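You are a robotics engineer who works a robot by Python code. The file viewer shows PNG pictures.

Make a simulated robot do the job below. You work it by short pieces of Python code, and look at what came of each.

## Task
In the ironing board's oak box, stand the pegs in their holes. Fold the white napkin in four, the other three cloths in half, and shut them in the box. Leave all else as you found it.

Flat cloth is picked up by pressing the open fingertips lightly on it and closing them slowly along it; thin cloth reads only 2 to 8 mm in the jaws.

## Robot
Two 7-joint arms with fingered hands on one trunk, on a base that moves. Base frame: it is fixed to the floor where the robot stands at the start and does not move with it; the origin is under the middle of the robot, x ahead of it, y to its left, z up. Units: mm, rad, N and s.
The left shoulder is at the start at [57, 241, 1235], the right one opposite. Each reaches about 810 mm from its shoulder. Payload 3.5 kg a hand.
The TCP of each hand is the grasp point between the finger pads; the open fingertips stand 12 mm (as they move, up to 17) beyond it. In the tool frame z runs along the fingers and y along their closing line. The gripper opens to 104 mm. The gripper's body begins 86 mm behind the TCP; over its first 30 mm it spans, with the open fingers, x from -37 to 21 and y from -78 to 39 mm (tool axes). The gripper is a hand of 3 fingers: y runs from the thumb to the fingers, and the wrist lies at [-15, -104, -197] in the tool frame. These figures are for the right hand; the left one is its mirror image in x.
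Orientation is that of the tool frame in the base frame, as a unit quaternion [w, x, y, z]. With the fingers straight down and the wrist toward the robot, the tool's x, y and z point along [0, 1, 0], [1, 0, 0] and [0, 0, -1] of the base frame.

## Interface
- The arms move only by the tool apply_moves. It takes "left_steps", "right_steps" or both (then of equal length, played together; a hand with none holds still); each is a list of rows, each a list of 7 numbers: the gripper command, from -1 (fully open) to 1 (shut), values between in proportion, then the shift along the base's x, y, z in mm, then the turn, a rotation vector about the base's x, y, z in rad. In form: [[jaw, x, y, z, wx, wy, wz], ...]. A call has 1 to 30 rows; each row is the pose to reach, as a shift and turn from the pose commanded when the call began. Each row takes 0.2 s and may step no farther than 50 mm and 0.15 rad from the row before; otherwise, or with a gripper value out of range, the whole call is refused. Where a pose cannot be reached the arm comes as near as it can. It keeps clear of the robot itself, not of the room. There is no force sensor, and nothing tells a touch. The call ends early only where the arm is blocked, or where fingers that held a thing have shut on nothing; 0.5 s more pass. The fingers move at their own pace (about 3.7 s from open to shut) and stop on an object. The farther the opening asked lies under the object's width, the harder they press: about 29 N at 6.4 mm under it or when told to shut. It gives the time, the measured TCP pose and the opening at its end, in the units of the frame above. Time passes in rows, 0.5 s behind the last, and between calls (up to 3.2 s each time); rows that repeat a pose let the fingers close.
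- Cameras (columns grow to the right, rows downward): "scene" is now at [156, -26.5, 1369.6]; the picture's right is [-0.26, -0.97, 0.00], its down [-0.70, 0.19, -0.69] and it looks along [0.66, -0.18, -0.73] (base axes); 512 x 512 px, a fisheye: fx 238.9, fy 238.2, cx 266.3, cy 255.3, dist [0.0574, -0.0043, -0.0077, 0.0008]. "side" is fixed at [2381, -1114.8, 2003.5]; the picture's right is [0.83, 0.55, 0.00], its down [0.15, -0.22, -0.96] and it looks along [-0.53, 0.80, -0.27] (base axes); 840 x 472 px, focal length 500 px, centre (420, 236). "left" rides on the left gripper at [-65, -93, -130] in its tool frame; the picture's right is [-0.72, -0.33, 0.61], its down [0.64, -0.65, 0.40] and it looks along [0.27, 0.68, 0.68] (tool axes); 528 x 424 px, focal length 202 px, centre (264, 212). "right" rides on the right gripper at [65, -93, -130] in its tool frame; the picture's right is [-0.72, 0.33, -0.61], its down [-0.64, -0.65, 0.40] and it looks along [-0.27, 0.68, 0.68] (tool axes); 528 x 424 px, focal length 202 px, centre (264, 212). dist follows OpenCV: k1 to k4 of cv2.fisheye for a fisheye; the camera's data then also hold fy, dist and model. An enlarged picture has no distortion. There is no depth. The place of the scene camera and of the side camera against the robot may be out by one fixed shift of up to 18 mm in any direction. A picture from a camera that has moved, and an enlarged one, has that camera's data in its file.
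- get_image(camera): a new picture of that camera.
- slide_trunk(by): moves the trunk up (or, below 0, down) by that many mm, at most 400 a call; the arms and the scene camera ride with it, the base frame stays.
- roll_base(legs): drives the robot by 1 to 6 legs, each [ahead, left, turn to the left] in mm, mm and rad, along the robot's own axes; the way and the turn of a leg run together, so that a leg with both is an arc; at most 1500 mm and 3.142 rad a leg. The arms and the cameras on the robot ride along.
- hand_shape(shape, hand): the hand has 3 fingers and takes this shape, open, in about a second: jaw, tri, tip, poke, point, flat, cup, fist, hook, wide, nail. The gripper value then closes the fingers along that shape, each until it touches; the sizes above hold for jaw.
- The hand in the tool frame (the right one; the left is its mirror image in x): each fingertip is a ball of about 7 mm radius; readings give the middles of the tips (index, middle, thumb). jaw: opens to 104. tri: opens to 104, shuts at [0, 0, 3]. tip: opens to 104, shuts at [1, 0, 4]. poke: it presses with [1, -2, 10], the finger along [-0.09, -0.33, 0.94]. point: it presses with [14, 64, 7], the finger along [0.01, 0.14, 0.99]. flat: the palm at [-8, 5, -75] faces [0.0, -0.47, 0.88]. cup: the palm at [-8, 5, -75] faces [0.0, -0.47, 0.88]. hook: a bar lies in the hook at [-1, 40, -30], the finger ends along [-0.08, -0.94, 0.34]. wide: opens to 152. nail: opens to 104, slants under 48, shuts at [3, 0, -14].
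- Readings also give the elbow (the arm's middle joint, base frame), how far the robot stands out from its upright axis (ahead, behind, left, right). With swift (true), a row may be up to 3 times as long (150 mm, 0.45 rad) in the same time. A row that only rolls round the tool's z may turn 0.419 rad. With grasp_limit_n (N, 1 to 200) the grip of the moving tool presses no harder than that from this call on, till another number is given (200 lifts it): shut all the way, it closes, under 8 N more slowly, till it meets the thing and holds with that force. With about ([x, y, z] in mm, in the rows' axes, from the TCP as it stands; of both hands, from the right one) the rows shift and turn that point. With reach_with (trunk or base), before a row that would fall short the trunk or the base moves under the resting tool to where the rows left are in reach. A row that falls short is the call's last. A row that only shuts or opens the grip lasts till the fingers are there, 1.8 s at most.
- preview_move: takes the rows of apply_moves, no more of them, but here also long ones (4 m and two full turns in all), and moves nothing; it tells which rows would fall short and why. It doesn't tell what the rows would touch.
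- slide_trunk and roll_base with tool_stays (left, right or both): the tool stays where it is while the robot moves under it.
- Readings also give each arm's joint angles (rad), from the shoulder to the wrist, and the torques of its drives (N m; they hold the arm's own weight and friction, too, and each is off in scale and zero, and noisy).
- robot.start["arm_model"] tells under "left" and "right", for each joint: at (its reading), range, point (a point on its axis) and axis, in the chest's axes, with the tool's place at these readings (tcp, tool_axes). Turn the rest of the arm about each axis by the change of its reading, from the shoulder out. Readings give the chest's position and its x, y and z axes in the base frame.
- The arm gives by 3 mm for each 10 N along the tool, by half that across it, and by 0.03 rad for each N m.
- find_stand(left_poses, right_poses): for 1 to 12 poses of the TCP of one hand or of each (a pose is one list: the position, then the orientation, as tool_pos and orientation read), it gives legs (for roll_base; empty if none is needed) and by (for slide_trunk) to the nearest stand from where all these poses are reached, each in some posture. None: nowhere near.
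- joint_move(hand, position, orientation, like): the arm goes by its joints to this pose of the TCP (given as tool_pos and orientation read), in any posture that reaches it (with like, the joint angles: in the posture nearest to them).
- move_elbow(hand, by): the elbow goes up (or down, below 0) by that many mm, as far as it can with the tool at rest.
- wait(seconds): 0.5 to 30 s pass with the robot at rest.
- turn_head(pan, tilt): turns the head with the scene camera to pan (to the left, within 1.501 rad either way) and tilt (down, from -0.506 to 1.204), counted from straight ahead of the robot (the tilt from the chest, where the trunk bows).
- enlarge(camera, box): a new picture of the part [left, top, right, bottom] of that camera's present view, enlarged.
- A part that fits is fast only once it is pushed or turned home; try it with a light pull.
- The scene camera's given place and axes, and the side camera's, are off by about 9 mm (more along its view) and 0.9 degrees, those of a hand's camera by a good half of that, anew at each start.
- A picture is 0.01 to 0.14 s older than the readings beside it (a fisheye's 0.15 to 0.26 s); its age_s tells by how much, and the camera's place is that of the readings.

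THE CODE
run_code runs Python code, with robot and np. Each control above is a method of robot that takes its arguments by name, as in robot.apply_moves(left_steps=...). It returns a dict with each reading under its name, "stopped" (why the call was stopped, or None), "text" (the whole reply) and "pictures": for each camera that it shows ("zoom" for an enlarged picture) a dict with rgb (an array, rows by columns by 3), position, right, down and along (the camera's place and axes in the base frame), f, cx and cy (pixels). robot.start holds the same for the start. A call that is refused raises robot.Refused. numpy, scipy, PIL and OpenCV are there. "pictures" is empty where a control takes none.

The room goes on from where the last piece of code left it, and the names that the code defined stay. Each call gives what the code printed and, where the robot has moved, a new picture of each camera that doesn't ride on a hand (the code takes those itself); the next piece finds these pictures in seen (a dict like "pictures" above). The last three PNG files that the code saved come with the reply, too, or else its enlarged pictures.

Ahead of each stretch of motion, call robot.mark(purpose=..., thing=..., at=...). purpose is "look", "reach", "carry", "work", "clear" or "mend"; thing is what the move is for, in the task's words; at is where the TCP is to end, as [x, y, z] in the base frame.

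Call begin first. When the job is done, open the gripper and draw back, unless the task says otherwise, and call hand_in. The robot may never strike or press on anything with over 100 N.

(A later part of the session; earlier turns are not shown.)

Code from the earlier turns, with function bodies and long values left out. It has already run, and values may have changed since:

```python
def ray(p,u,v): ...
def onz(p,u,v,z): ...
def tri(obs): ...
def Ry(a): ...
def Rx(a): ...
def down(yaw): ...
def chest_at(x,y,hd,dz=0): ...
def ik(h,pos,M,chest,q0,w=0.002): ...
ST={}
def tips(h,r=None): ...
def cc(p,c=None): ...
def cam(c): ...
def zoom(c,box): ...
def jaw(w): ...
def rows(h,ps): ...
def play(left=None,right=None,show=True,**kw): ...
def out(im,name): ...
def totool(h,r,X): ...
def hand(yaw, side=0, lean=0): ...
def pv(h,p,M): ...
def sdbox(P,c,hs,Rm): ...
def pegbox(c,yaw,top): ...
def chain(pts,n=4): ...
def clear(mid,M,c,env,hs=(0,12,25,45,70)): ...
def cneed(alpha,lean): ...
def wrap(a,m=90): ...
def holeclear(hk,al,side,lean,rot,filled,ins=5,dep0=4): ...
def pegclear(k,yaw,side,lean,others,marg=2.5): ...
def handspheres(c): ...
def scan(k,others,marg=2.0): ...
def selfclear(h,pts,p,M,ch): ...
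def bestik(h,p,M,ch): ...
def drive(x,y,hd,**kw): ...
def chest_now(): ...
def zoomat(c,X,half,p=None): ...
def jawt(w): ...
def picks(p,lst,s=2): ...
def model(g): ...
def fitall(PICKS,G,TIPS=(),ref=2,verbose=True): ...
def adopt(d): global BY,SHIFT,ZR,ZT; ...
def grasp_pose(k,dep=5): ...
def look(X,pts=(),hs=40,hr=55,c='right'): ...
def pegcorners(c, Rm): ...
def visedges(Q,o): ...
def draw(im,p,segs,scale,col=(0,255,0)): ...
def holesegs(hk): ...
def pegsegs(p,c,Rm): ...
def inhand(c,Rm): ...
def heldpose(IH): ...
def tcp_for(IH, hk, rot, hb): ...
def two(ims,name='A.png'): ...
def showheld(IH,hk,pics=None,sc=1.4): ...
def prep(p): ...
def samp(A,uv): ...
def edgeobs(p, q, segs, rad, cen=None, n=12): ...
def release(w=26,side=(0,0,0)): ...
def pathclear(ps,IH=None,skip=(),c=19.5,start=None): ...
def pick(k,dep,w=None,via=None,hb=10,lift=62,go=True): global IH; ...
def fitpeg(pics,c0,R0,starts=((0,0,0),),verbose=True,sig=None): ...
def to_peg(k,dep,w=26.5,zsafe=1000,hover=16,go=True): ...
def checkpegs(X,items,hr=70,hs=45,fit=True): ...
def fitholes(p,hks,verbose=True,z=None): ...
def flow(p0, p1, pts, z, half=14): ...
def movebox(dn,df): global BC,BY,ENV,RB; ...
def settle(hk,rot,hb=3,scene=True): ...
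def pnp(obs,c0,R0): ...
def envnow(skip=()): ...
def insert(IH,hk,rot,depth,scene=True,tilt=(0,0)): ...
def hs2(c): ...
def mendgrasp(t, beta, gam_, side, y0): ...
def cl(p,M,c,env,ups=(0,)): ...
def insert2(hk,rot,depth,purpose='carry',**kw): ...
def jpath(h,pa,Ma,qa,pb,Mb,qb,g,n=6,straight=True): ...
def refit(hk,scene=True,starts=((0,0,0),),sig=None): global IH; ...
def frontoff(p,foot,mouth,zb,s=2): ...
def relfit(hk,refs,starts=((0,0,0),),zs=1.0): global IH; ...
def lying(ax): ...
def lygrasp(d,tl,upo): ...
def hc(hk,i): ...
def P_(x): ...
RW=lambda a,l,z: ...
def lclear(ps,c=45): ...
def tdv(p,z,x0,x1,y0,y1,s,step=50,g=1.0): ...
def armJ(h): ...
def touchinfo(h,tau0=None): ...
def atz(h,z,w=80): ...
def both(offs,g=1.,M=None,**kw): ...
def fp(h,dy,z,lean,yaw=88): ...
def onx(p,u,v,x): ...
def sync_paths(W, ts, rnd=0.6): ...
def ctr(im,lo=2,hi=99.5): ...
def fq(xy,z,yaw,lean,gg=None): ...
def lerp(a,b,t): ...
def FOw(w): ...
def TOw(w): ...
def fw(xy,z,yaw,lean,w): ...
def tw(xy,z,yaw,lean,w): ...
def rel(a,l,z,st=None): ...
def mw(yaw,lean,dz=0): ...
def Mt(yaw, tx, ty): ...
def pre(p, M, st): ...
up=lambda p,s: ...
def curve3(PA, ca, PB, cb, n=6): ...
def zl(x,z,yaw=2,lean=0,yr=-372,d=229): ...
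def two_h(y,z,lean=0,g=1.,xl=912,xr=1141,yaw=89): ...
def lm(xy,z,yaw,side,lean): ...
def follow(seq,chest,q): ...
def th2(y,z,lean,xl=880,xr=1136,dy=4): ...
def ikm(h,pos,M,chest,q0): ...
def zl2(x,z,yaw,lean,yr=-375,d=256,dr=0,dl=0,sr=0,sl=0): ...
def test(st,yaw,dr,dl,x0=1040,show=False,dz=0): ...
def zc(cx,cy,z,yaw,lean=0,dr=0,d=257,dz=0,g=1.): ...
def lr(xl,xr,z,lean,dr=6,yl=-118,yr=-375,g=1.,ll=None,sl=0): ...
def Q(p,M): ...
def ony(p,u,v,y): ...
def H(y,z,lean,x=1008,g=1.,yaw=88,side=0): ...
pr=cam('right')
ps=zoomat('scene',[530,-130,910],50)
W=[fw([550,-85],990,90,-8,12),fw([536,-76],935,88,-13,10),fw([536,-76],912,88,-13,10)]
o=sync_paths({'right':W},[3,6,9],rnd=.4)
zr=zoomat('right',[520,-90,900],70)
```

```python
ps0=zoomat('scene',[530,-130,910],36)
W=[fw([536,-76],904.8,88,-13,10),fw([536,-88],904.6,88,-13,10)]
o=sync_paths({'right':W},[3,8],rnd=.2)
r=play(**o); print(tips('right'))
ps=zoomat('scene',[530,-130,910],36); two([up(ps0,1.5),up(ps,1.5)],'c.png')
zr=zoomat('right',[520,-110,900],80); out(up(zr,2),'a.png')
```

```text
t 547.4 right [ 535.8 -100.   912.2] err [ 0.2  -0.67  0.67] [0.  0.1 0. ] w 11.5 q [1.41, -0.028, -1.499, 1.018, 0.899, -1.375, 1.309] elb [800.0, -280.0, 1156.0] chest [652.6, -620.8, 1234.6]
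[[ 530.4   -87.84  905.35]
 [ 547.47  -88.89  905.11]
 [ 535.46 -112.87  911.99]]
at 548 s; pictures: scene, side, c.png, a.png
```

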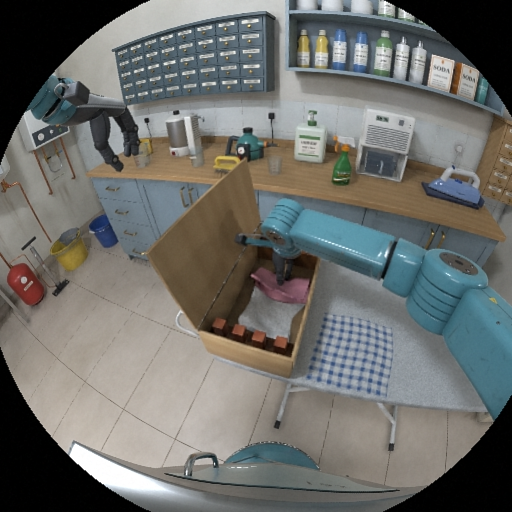

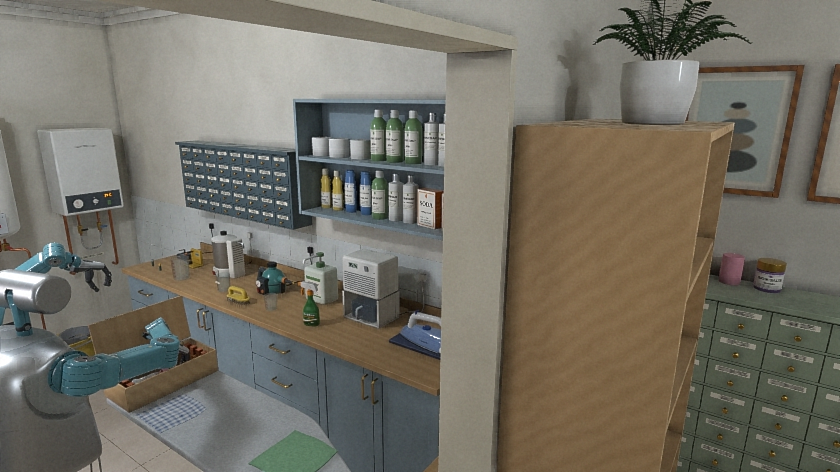

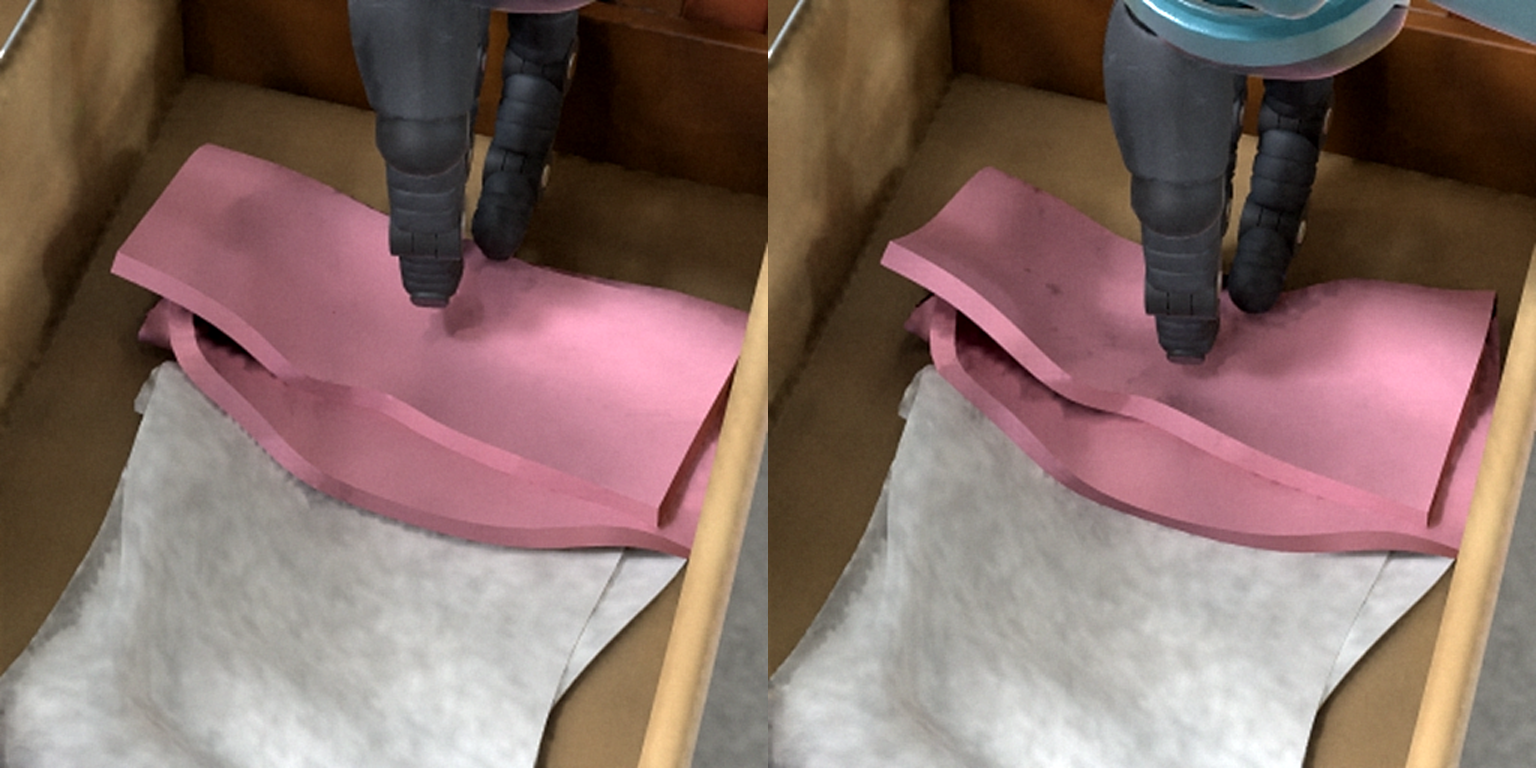

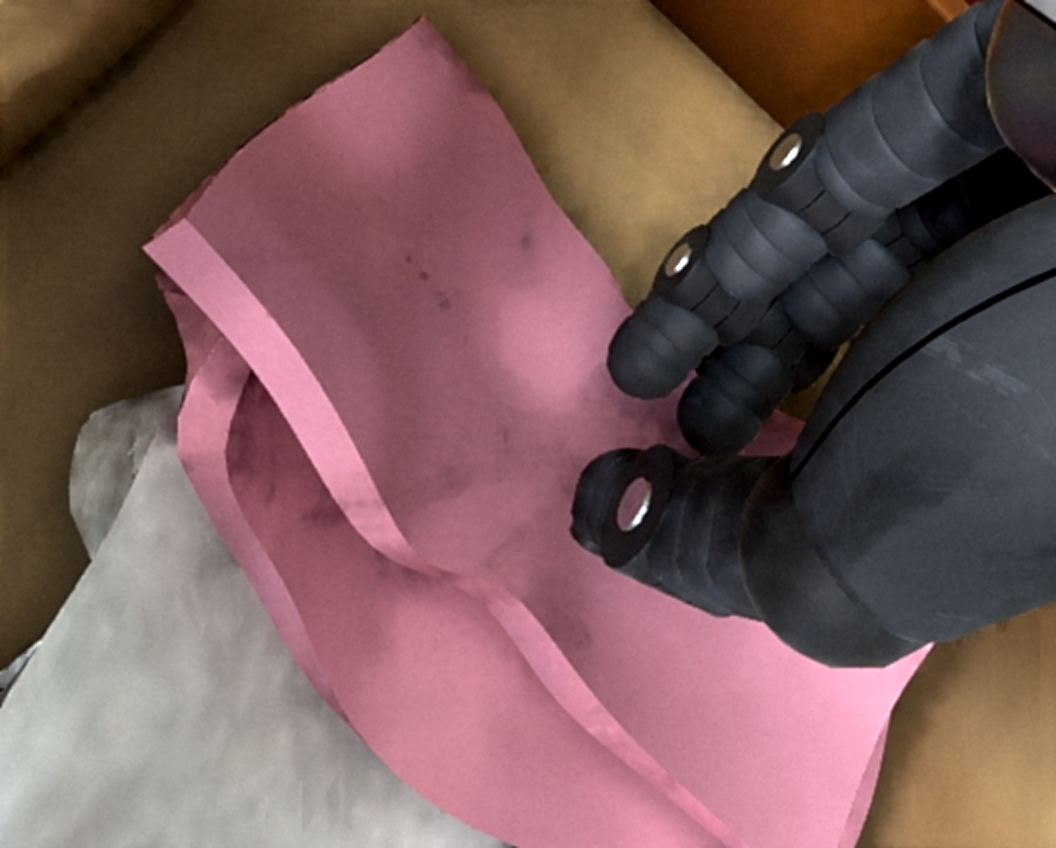

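```python
W=[fw([536,-96],906,88,-13,10),fw([536,-103],908,88,-13,10)]
o=sync_paths({'right':W},[3,6],rnd=.2)
r=play(**o); print(tips('right'))
ps0=ps; ps=zoomat('scene',[530,-130,910],36); two([up(ps0,1.5),up(ps,1.5)],'c.png')
zr=zoomat('right',[520,-110,900],80); out(up(zr,2),'a.png')
```

```text
t 549.6 right [ 535.9 -114.6  914.8] err [ 0.3  -0.27 -0.13] [ 0.   0.1 -0.1] w 11.0 q [1.407, 0.0, -1.499, 1.112, 0.887, -1.417, 1.363] elb [807.0, -278.0, 1154.0] chest [652.5, -620.8, 1234.6]
[[ 529.66 -104.25  907.96]
 [ 547.09 -103.87  908.31]
 [ 535.53 -127.47  914.59]]
at 550 s; pictures: scene, side, c.png, a.png
```

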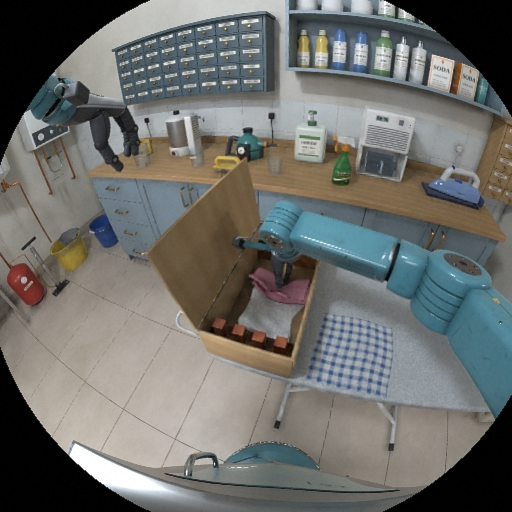

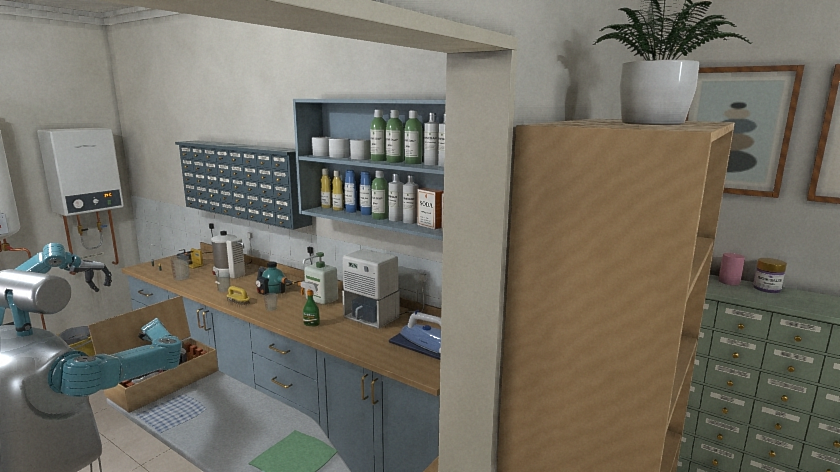

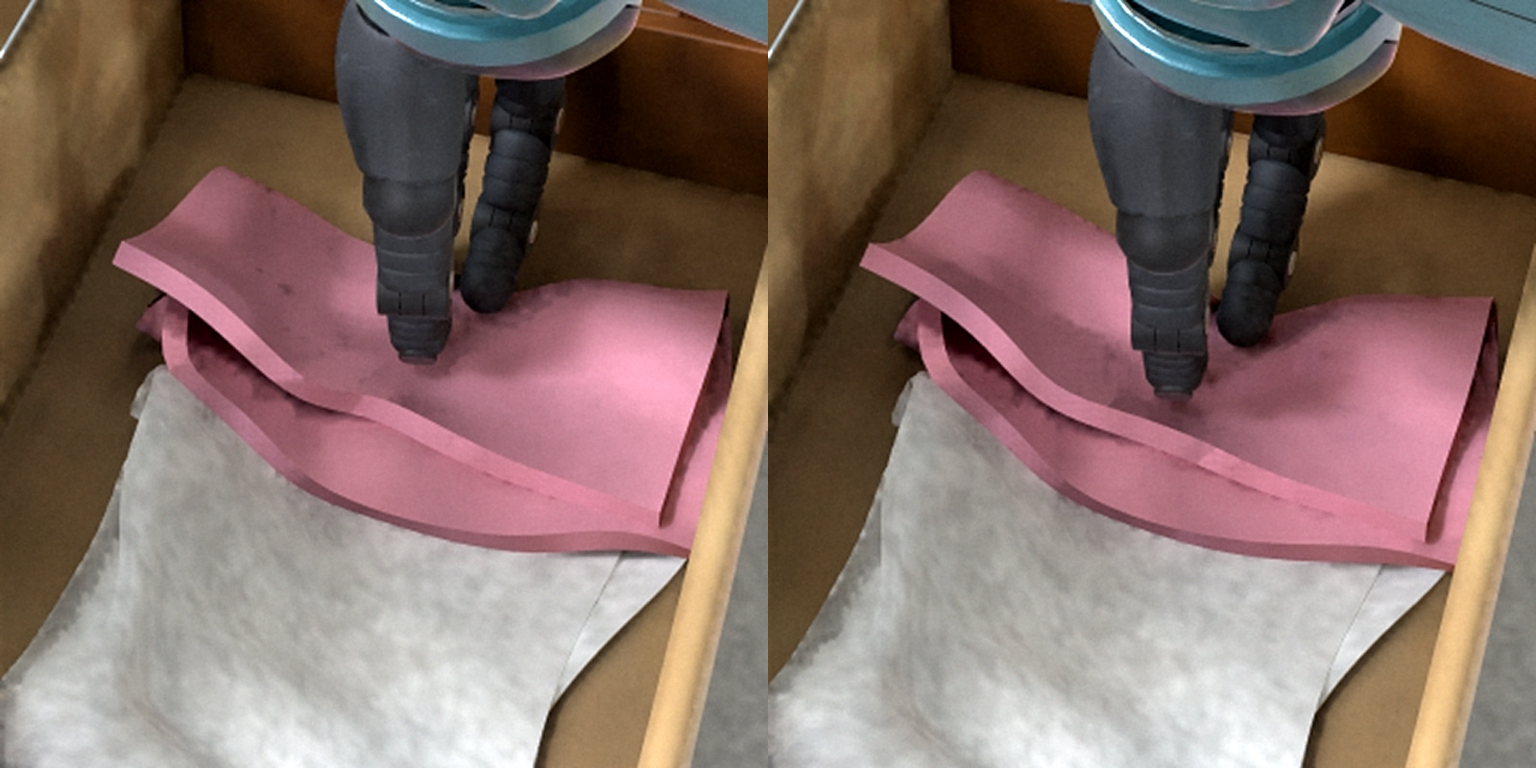

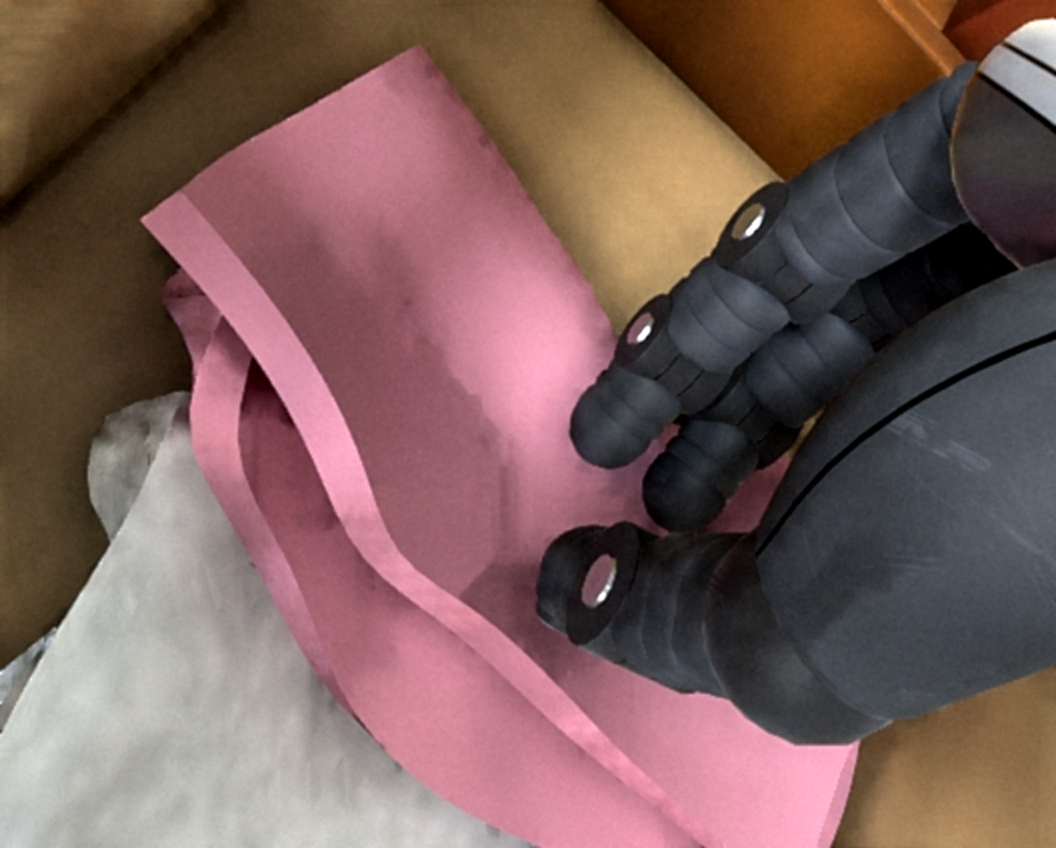

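```python
robot.mark(purpose='clear',thing='pink cloth',at=[600.,-160.,1050.])
W=[fw([536,-104],925,88,-13,10),fw([550,-112],995,90,-8,14),fw([598,-140],1045,96,0,20)]
o=sync_paths({'right':W},[3,6.5,10],rnd=.4); pathclear(o['right'],c=14)
r=play(**o)
pr=cam('right'); zr=zoomat('right',[530,-130,900],70); out(up(zr,2),'a.png')
ps=zoomat('scene',[530,-130,910],40); out(up(ps,2),'c.png')
```

```text
clear hand [20. 22. 23. 30. 39. 49. 54. 52. 59. 63.] min 20.3
t 552.1 right [ 599.7 -158.3 1049.8] err [-0.14 -0.8   0.6 ] [-0.   0.1 -0.3] w 18.9 q [1.6, 0.325, -1.443, 1.843, 0.88, -1.672, 1.511] elb [904.0, -258.0, 1215.0] chest [652.5, -621.1, 1235.7]
at 552 s; pictures: scene, side, a.png, c.png
```

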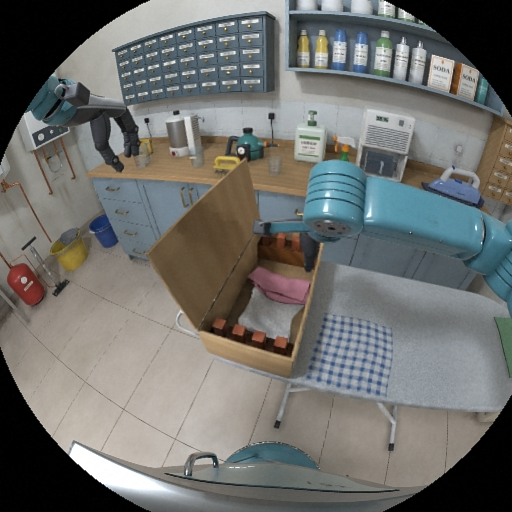

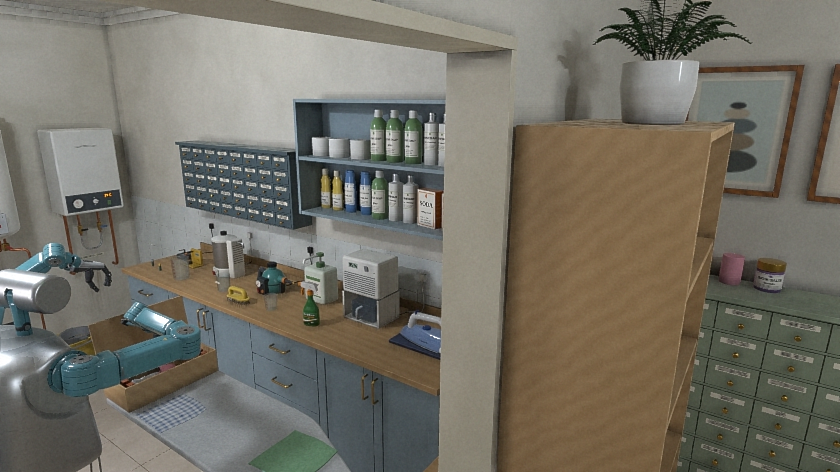

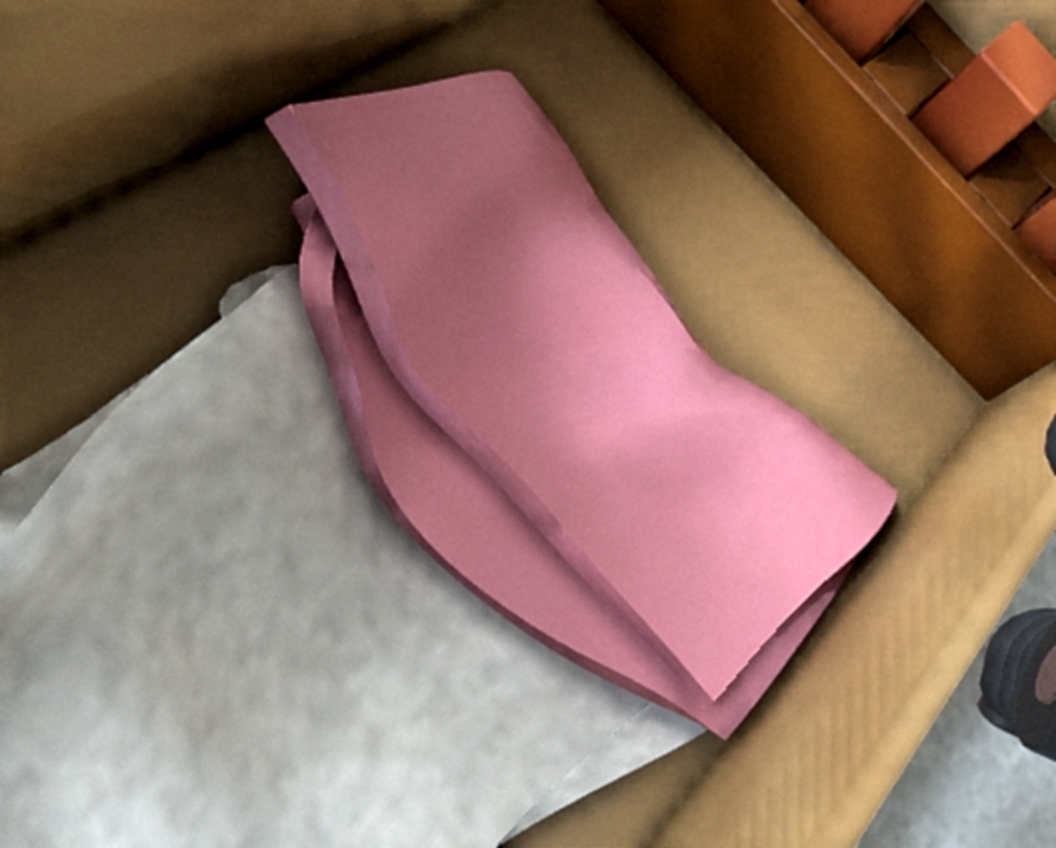

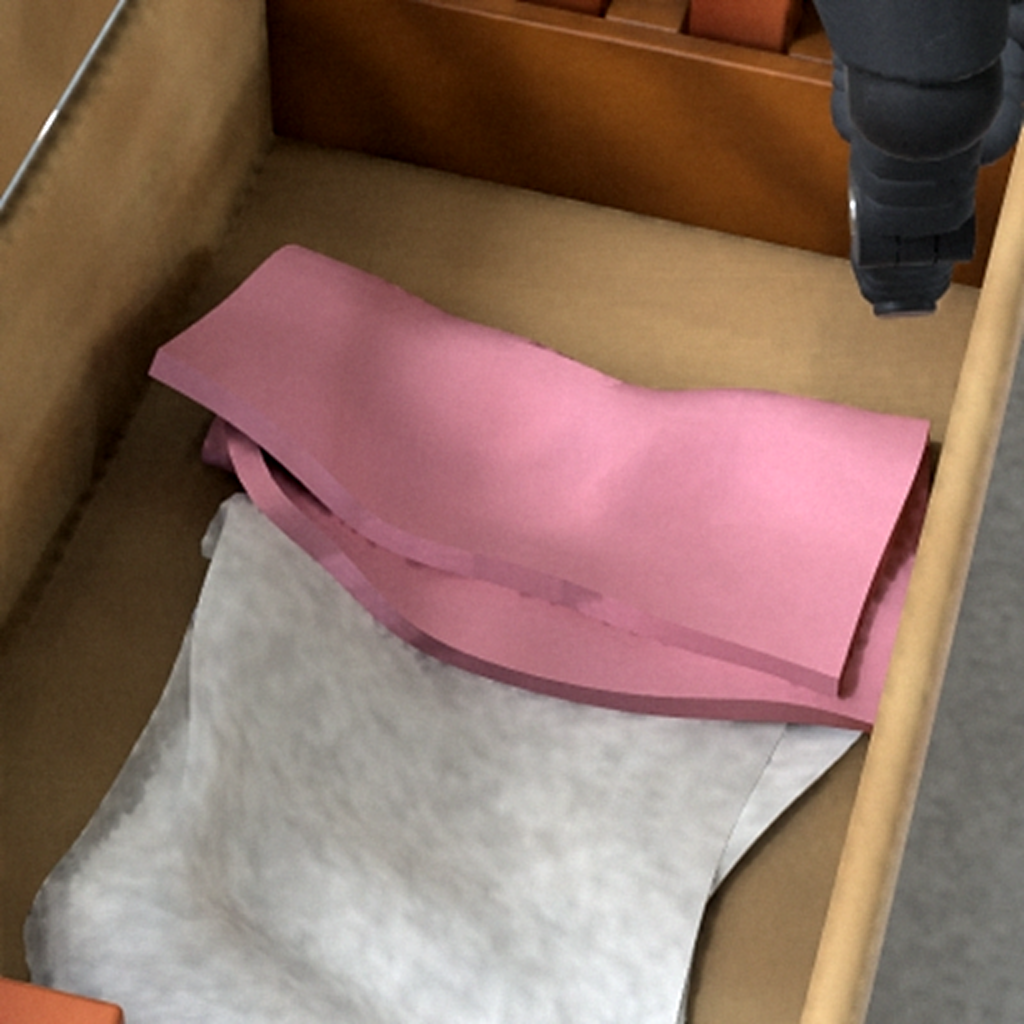

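```python
robot.mark(purpose='work',thing='pink cloth',at=[531.,-72.,904.])
g=jaw(6)
W=[H(-118,1000,0,550,jaw(8),yaw=90),H(-112,935,0,537,g),H(-112,908,0,537,g),H(-112,903.5,0,537,g)]
o=sync_paths({'right':W},[3,6,8.5,11],rnd=.35); pathclear(o['right'],c=12)
r=play(**o); e=touchinfo('right')
W=[H(-72,903.3,0,531,g),H(-72,915,0,531,g),H(-85,995,0,548,jaw(14),yaw=90),H(-158,1050,0,600,jaw(20),yaw=96)]
o=sync_paths({'right':W},[8,10,14,18],rnd=.25); pathclear(o['right'],c=12)
r=play(**o)
zr=zoomat('right',[530,-110,900],80); out(up(zr,2),'a.png')
ps=zoomat('scene',[530,-130,910],48); out(up(ps,2),'c.png')
```

```text
clear hand [58. 51. 55. 42. 32. 22. 19. 17. 17. 16. 16.] min 16.1
t 554.6 right [ 537.1 -113.1  905.5] err [ 0.1 -1.1  2. ] [0.  0.3 0.1] w 5.5 q [1.379, 0.038, -1.604, 1.293, 0.644, -1.417, 1.58] elb [820.0, -278.0, 1144.0] chest [652.7, -621.4, 1235.8]
right cmd z 903.5 err 2.00 tips z [902.1 901.3 903.1]
clear hand [16. 15. 14. 13. 12. 11. 10.  9. 10. 12. 21. 30. 40. 54. 50. 52. 60. 64.] min 9.0
t 558.7 right [ 600.  -159.4 1050.5] err [ 0.  -1.4  0.5] [ 0.3 -0.1  0.1] w 18.6 q [1.597, 0.326, -1.438, 1.85, 0.873, -1.677, 1.504] elb [904.0, -258.0, 1214.0] chest [652.5, -621.1, 1235.9]
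at 559 s; pictures: scene, side, a.png, c.png
```

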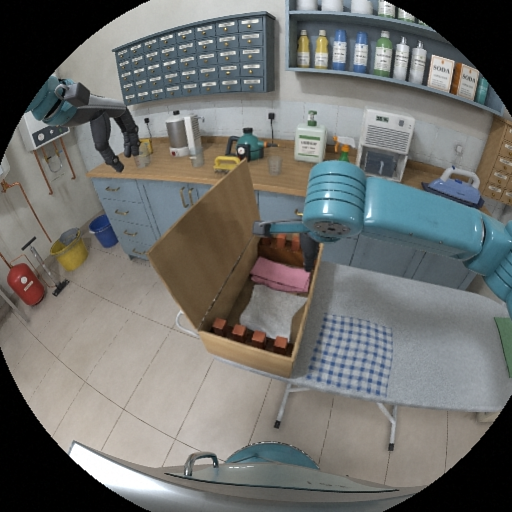

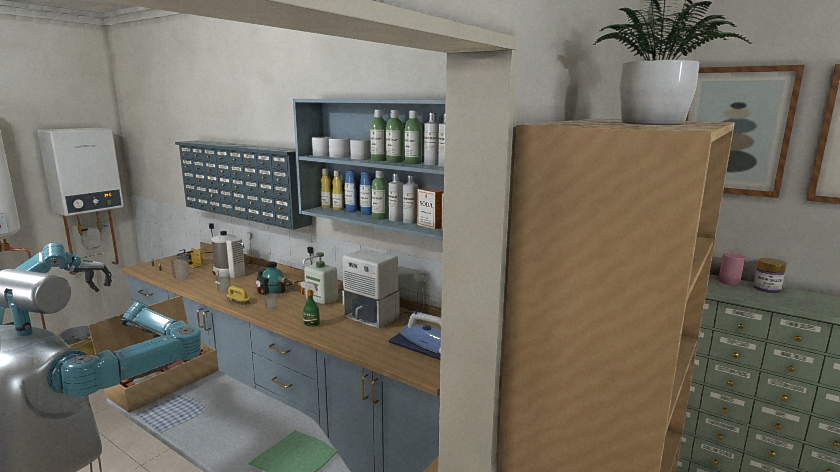

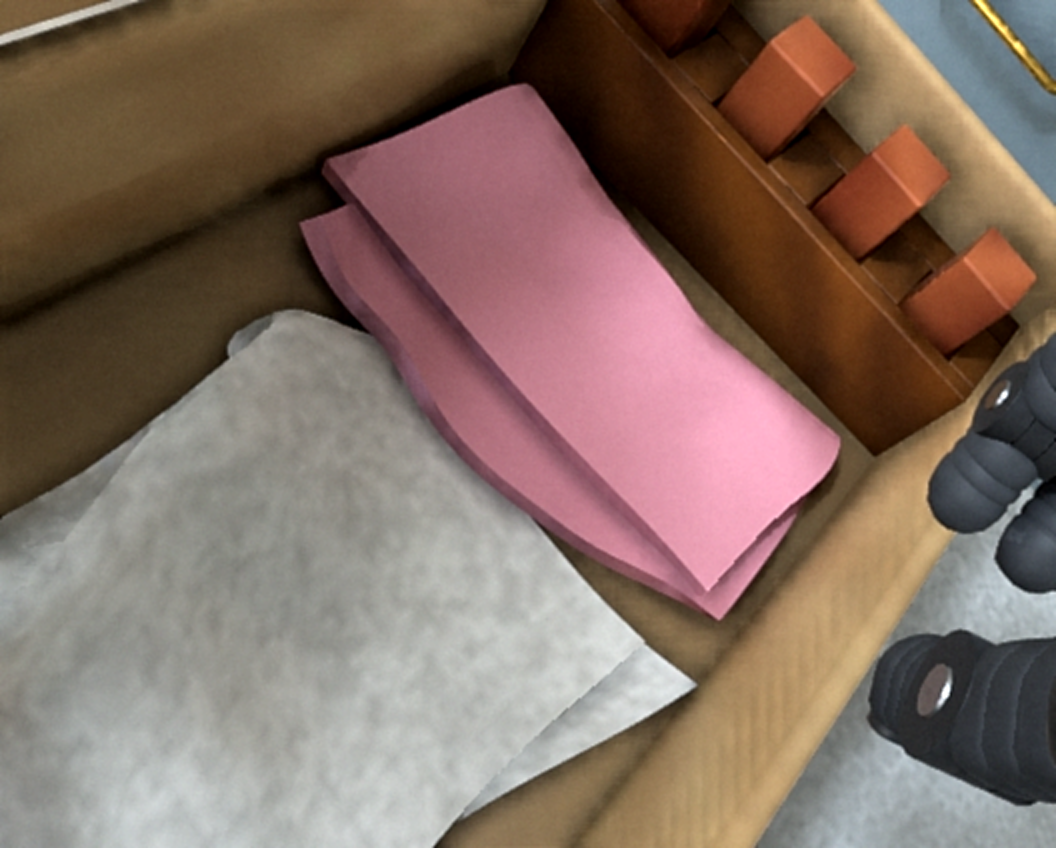

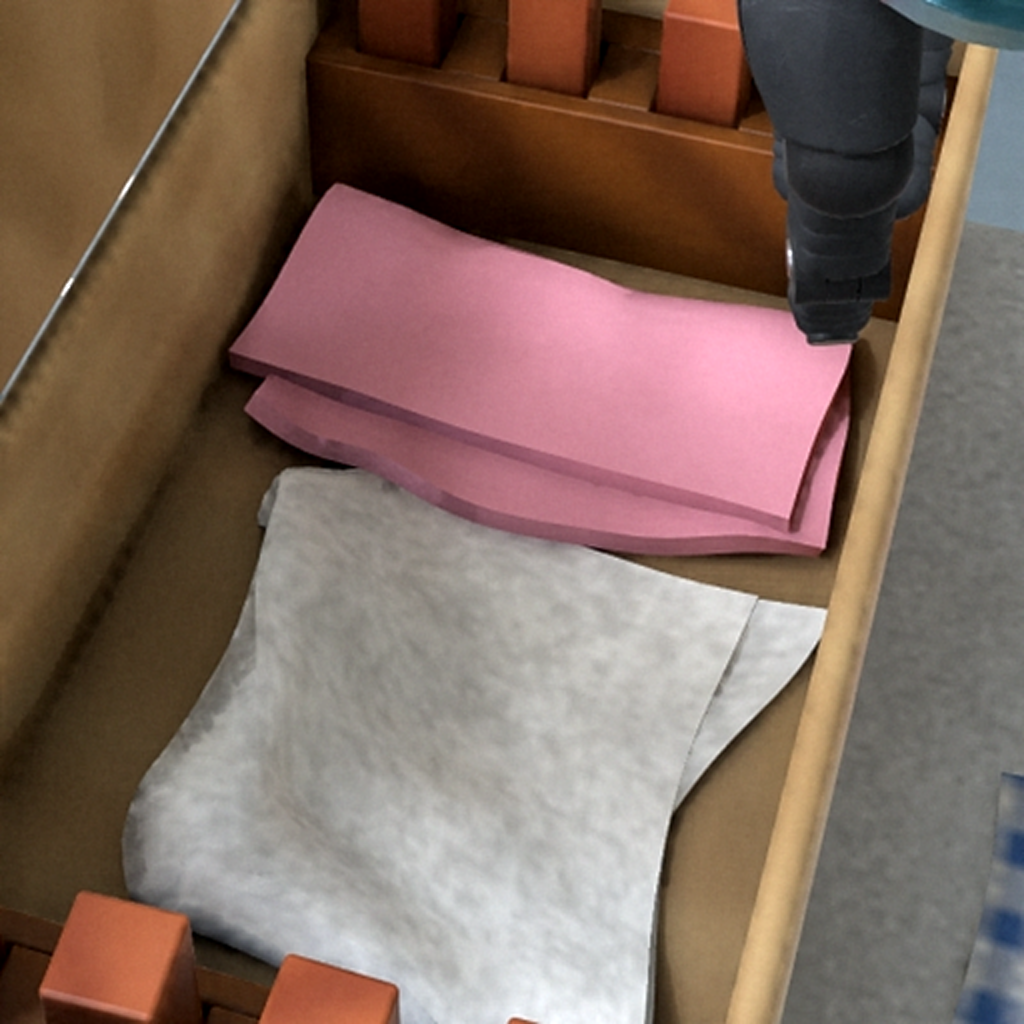

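```python
def hand2(yaw,lean=0,side=0): return down(np.radians(yaw))@Rx(-np.radians(lean))@Ry(np.radians(side))
def TH(cx,cy,z,yaw,lean=0,d=150,side=15,g=1.,dz=0,dyaw=0):
    u=np.array([np.cos(np.radians(yaw-90)),np.sin(np.radians(yaw-90))]); c=np.array([cx,cy])
    return {'left':[np.r_[c-u*d/2,z-dz],hand2(yaw-dyaw,lean,-side),g],'right':[np.r_[c+u*d/2,z+dz],hand2(yaw+dyaw,lean,side),g]}
hd=np.degrees(ST['robot x, y, heading'][2]); c=rel(540,0,0)
def prev(Ws,verbose=False):
    o={h:[W[h] for W in Ws] for h in Ws[0]}
    r=robot.preview_move(**{h+'_steps':rows(h,s) for h,s in o.items()})
    t=[l for l in r['text'].split('\n') if 'fingertips' not in l]; return t
for d,side in [(150,6),(150,10),(150,14),(150,18),(170,4),(170,8),(170,12),(130,14),(130,18),(130,22)]:
    print(d,side,prev([TH(c[0],c[1],1150,hd,0,330,side,jaw(20)),TH(c[0],c[1],1130,hd,0,d,side,jaw(20))]))
```

```text
150 6 ['every row is in reach']
150 10 ['every row is in reach']
150 14 ['every row is in reach']
150 18 ['every row is in reach']
170 4 ['every row is in reach']
170 8 ['every row is in reach']
170 12 ['every row is in reach']
130 14 ['every row is in reach']
130 18 ['every row is in reach']
130 22 ['every row is in reach']
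at 559 s; pictures: scene, side
```

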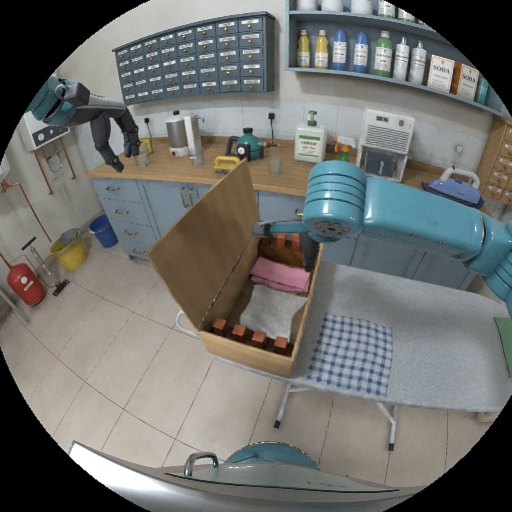

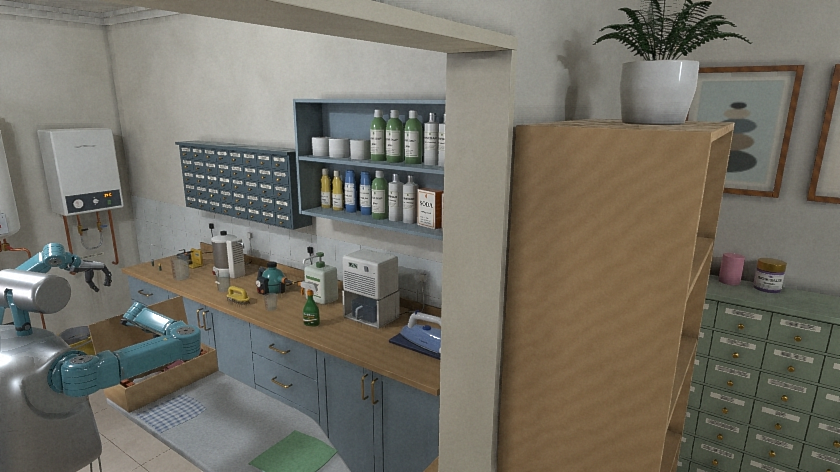

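```python
for d,side in [(100,0),(60,0)]:
    print(d,side,prev([TH(c[0],c[1],1150,hd,0,330,side,jaw(20)),TH(c[0],c[1],1130,hd,0,d,side,jaw(20))]))
def seqA(d,side,hang): 
    return [TH(600,-150,990+hang,172,0,d,side),TH(480,-147,990+hang,178,5,d,side),TH(472,-146,905+hang,178,5,d,side),TH(590,-150,990,178,10,d,side),TH(540,-149,975,178,0,d,side),TH(488,-147,922,178,-3,d,side)]
sq=seqA(150,14,161); res=[]
qi={'right':np.array([1.63,0.38,-1.12,1.1,1.39,-1.29,-0.1]),'left':np.array([2.0,0.2,-1.8,1.84,1.4,-1.58,2.1])}
for x in (760,820,880,940):
  for y in (-650,-690):
    for hd_ in (120,130,140):
        ch=chest_at(x,y,np.radians(hd_)); q=dict(qi); m=9;E=0
        for W in sq:
            for h in W:
                q[h],e,mg=ikm(h,W[h][0],W[h][1],ch,q[h]); m=min(m,mg);E=max(E,e)
        res.append((round(float(m),2),round(float(E),1),x,y,hd_))
for r_ in sorted([r for r in res if r[1]<2],reverse=True)[:10]: print(r_)
```

```text
100 0 ['every row is in reach']
60 0 ['left hand would fall short: row 2 (row 2: the arm would meet the other arm; short by 23.0 mm and 0.0 rad; the last pose is in reach with the trunk moved by -50.0 mm; with reach_with the robot looks for a place from which the rows are in reach)', 'right hand would fall short: row 2 (row 2: the arm would meet the other arm; short by 11.0 mm and 0.0 rad; another posture of the arm reaches the last pose; with reach_with the robot looks for a place from which the rows are in reach)']
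at 559 s; pictures: scene, side
```

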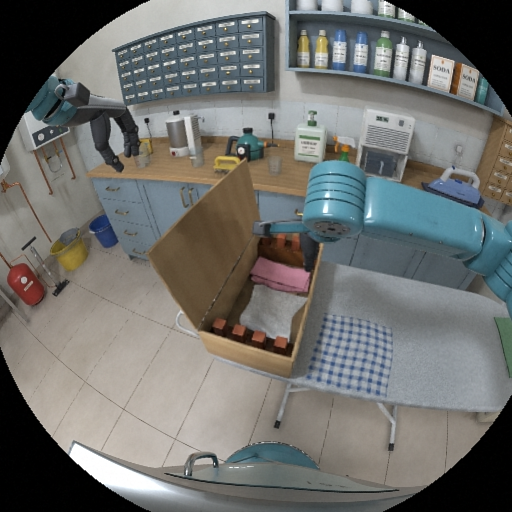

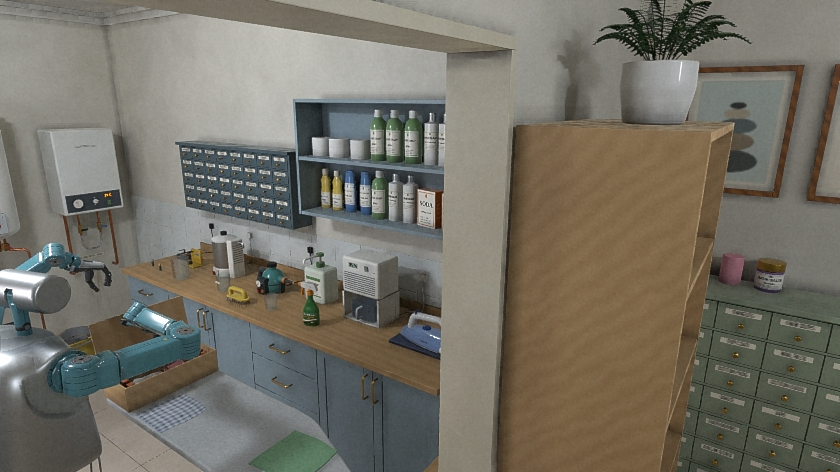

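```python
for r_ in sorted(res,key=lambda r:r[1])[:8]: print(r_)
def show(sq,x,y,hd_,dz=0):
    ch=chest_at(x,y,np.radians(hd_),dz); q=dict(qi)
    for W in sq:
        s=''
        for h in W:
            q[h],e,mg=ikm(h,W[h][0],W[h][1],ch,q[h]); el=ik(h,W[h][0],W[h][1],ch,q[h])[3][3]; s+=' %s %s e%.0f %s'%(h[0],q[h].round(2),e,el.round(0))
        print(s)
b=sorted(res,key=lambda r:r[1])[0]; show(sq,*b[2:])
```

```text
(0.02, 8.6, 880, -650, 140)
(0.04, 9.4, 820, -650, 130)
(0.04, 13.8, 760, -650, 120)
(0.0, 17.3, 760, -650, 130)
(0.0, 25.3, 820, -650, 140)
(0.0, 40.3, 760, -690, 130)
(0.0, 42.6, 820, -690, 130)
(0.0, 44.4, 760, -690, 120)
 l [ 2.1  -0.27 -1.7   1.23  1.36 -1.59  2.11] e0 [ 553. -547. 1347.] r [ 1.54  0.84 -0.97  1.32  1.63 -1.41 -0.03] e0 [ 956. -128. 1222.]
 l [ 2.01 -0.17 -1.72  1.1   1.19 -1.59  1.98] e0 [ 520. -558. 1326.] r [ 1.72  0.36 -1.09  0.54  1.71 -1.31 -0.45] e0 [ 820. -180. 1262.]
 l [ 1.78 -0.15 -1.69  1.15  0.96 -1.58  2.05] e0 [ 503. -554. 1262.] r [ 1.57  0.36 -1.09  0.57  1.71 -1.18 -0.51] e0 [ 821. -179. 1216.]
 l [ 1.6  -0.38 -1.78  1.19  0.8  -1.74  2.31] e0 [ 565. -519. 1209.] r [ 1.13  0.86 -0.93  1.32  1.71 -0.99 -0.4 ] e0 [ 980. -142. 1138.]
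 l [ 1.56 -0.22 -1.69  1.18  0.83 -1.59  2.19] e0 [ 523. -542. 1199.] r [ 1.31  0.59 -1.04  0.96  1.61 -1.13 -0.4 ] e0 [ 892. -154. 1154.]
 l [ 1.41 -0.16 -1.6   1.02  0.69 -1.45  2.04] e0 [ 515. -557. 1156.] r [ 1.42  0.19 -1.09  0.21  1.68 -1.09 -0.77] e9 [ 784. -216. 1173.]
at 559 s; pictures: none, as the robot has not moved
```

```python
def TH(cx,cy,z,yaw,lean=0,d=150,side=15,g=1.,dz=0,dyaw=0,sl=None):
    u=np.array([np.cos(np.radians(yaw-90)),np.sin(np.radians(yaw-90))]); c=np.array([cx,cy])
    return {'left':[np.r_[c-u*d/2,z-dz],hand2(yaw-dyaw,lean,-(side if sl is None else sl)),g],'right':[np.r_[c+u*d/2,z+dz],hand2(yaw+dyaw,lean,side),g]}
def seqA(d,side,hang,sl=None): 
    k=dict(d=d,side=side,sl=sl)
    return [TH(600,-150,990+hang,172,0,**k),TH(480,-147,990+hang,178,5,**k),TH(472,-146,905+hang,178,5,**k),TH(590,-150,990,178,10,**k),TH(540,-149,975,178,0,**k),TH(488,-147,922,178,-3,**k)]
sq=seqA(150,12,161,14); res=[]
for x in (840,900,960):
  for y in (-590,-620):
    for hd_ in (125,135,145,155):
        ch=chest_at(x,y,np.radians(hd_)); q=dict(qi); m=9;E=0
        for W in sq:
            for h in W:
                q[h],e,mg=ikm(h,W[h][0],W[h][1],ch,q[h]); m=min(m,mg);E=max(E,e)
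        res.append((round(float(m),2),round(float(E),1),x,y,hd_))
for r_ in sorted([r for r in res if r[1]<2],reverse=True)[:10]: print(r_)
b=sorted([r for r in res if r[1]<2],reverse=True)[0]; show(sq,*b[2:])
sd=cam('side'); out(up(sd,1.5),'a.png')
```

```text
(0.25, 0.4, 900, -590, 135)
(0.12, 0.1, 900, -590, 145)
(0.11, 0.1, 840, -590, 135)
(0.1, 0.2, 840, -590, 125)
(0.05, 0.1, 840, -620, 135)
(0.04, 0.1, 960, -590, 155)
(0.04, 0.1, 900, -620, 145)
(0.0, 0.2, 840, -590, 145)
 l [ 2.23  0.03 -1.8   1.67  1.46 -1.56  2.33] e0 [ 519. -521. 1388.] r [ 1.56  0.67 -1.02  1.44  1.54 -1.37  0.15] e0 [ 970.  -82. 1222.]
 l [ 2.2   0.14 -1.92  1.57  1.35 -1.52  2.21] e0 [ 490. -543. 1378.] r [ 1.71  0.23 -1.15  0.71  1.65 -1.22 -0.26] e0 [ 848. -138. 1257.]
 l [ 2.06  0.13 -2.02  1.61  1.21 -1.44  2.34] e0 [ 478. -528. 1337.] r [ 1.56  0.23 -1.17  0.73  1.63 -1.09 -0.32] e0 [ 848. -137. 1212.]
 l [ 1.85 -0.15 -1.99  1.65  1.07 -1.69  2.66] e0 [ 533. -463. 1274.] r [ 1.25  0.74 -1.16  1.46  1.58 -0.86 -0.17] e0 [1002.  -91. 1147.]
 l [ 1.82  0.05 -1.97  1.64  1.08 -1.5   2.52] e0 [ 485. -498. 1267.] r [ 1.38  0.46 -1.23  1.08  1.57 -1.02 -0.2 ] e0 [ 915. -109. 1161.]
 l [ 1.71  0.13 -2.03  1.51  1.   -1.33  2.42] e0 [ 466. -515. 1234.] r [ 1.42  0.04 -1.2   0.3   1.66 -1.02 -0.6 ] e0 [ 806. -185. 1170.]
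at 559 s; pictures: a.png
```

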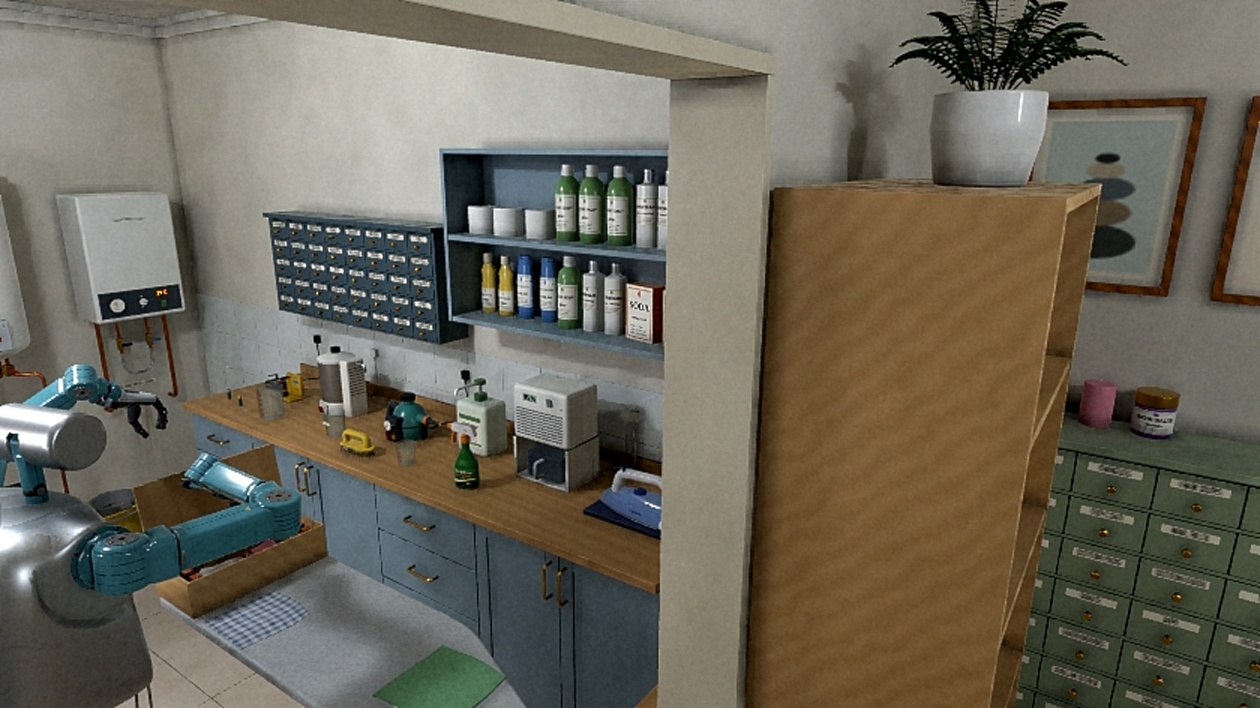

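```python
def ext(u,v,st):
    o_,d_=ray(cc(sd),u,v); c=np.array(st[:2]); t=((c-o_[:2])@d_[:2])/(d_[:2]@d_[:2]); X=o_+d_*t
    off=X[:2]-c; return np.linalg.norm(off).round(0),round(np.degrees(np.arctan2(off[1],off[0]))-st[2]),X[2].round(0)
z1=zoom('side',[0,330,180,431]); z2=zoom('side',[0,371,180,472]); two([up(z2,1)],'a.png')
for u,v in[(88,400),(98,425),(101,440),(100,452)]: print(ext(u,v,(660.4,-659.9,100)))
for u,v in[(96,400),(101,425),(103,440),(100,450)]: print('hd41',ext(u,v,(690.5,-652.4,41.4)))
print(robot.start['text'][:200]); print(ST['stands out'])
```

```text
(np.float64(171.0), -30, np.float64(1059.0))
(np.float64(185.0), -31, np.float64(962.0))
(np.float64(186.0), -31, np.float64(904.0))
(np.float64(177.0), -30, np.float64(861.0))
hd41 (np.float64(174.0), 28, np.float64(1066.0))
hd41 (np.float64(176.0), 28, np.float64(974.0))
hd41 (np.float64(174.0), 28, np.float64(918.0))
hd41 (np.float64(161.0), 28, np.float64(885.0))
time: 0.0
left_tool_pos: [467.3, 28.3, 1180.8]
left_orientation: [0.0, 0.707, 0.707, 0.001]
left_grip_width: 103.7
left_shape: jaw
left_fingertips: [[-6.4, 58.0, 2.7], [11.3, 59.7, 3.4], [0.4, -59.4, 
[560.0, 240.0, 570.0, 370.0]
at 559 s; pictures: a.png
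```

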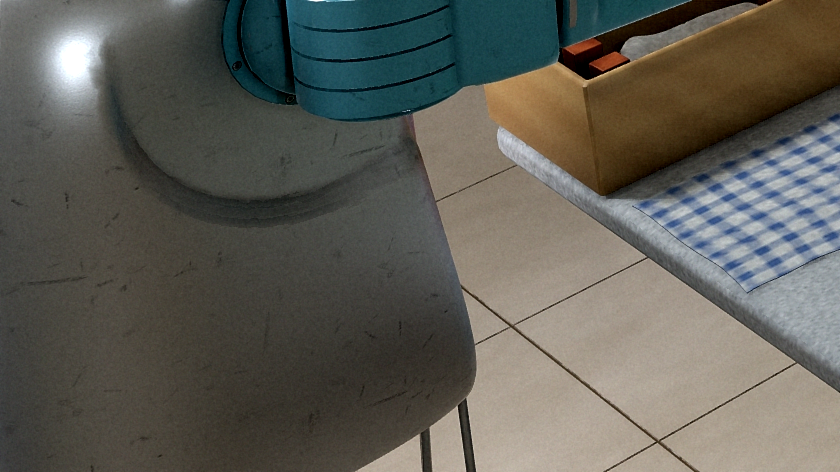

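```python
robot.mark(purpose='reach',thing='checked cloth',at=[735.,-300.,892.])
r=drive(735,-835,np.radians(90))
ps=zoomat('scene',[735,-270,882],50); out(up(ps,2),'c.png')
sd=zoomat('side',[735,-260,882],26); out(up(sd,1),'b.png')
pr=cam('right'); out(up(pr,2),'a.png')
```

```text
t 560.5 stopped None base [731.2, -827.6, 1.565]
  left [438.1, -329.6, 1266.4] [0.002, 0.001, 0.994, 0.105] w 28.1 q [1.85, 1.073, -1.049, 1.97, 1.253, -1.6, 0.81] elb [239.0, -611.0, 1277.0]
  right [761.3, -329.4, 1051.2] [0.0, 0.035, 0.999, -0.001] w 18.6 q [1.597, 0.325, -1.435, 1.843, 0.88, -1.677, 1.499] elb [1043.0, -480.0, 1214.0]
at 560 s; pictures: scene, side, c.png, b.png, a.png
```

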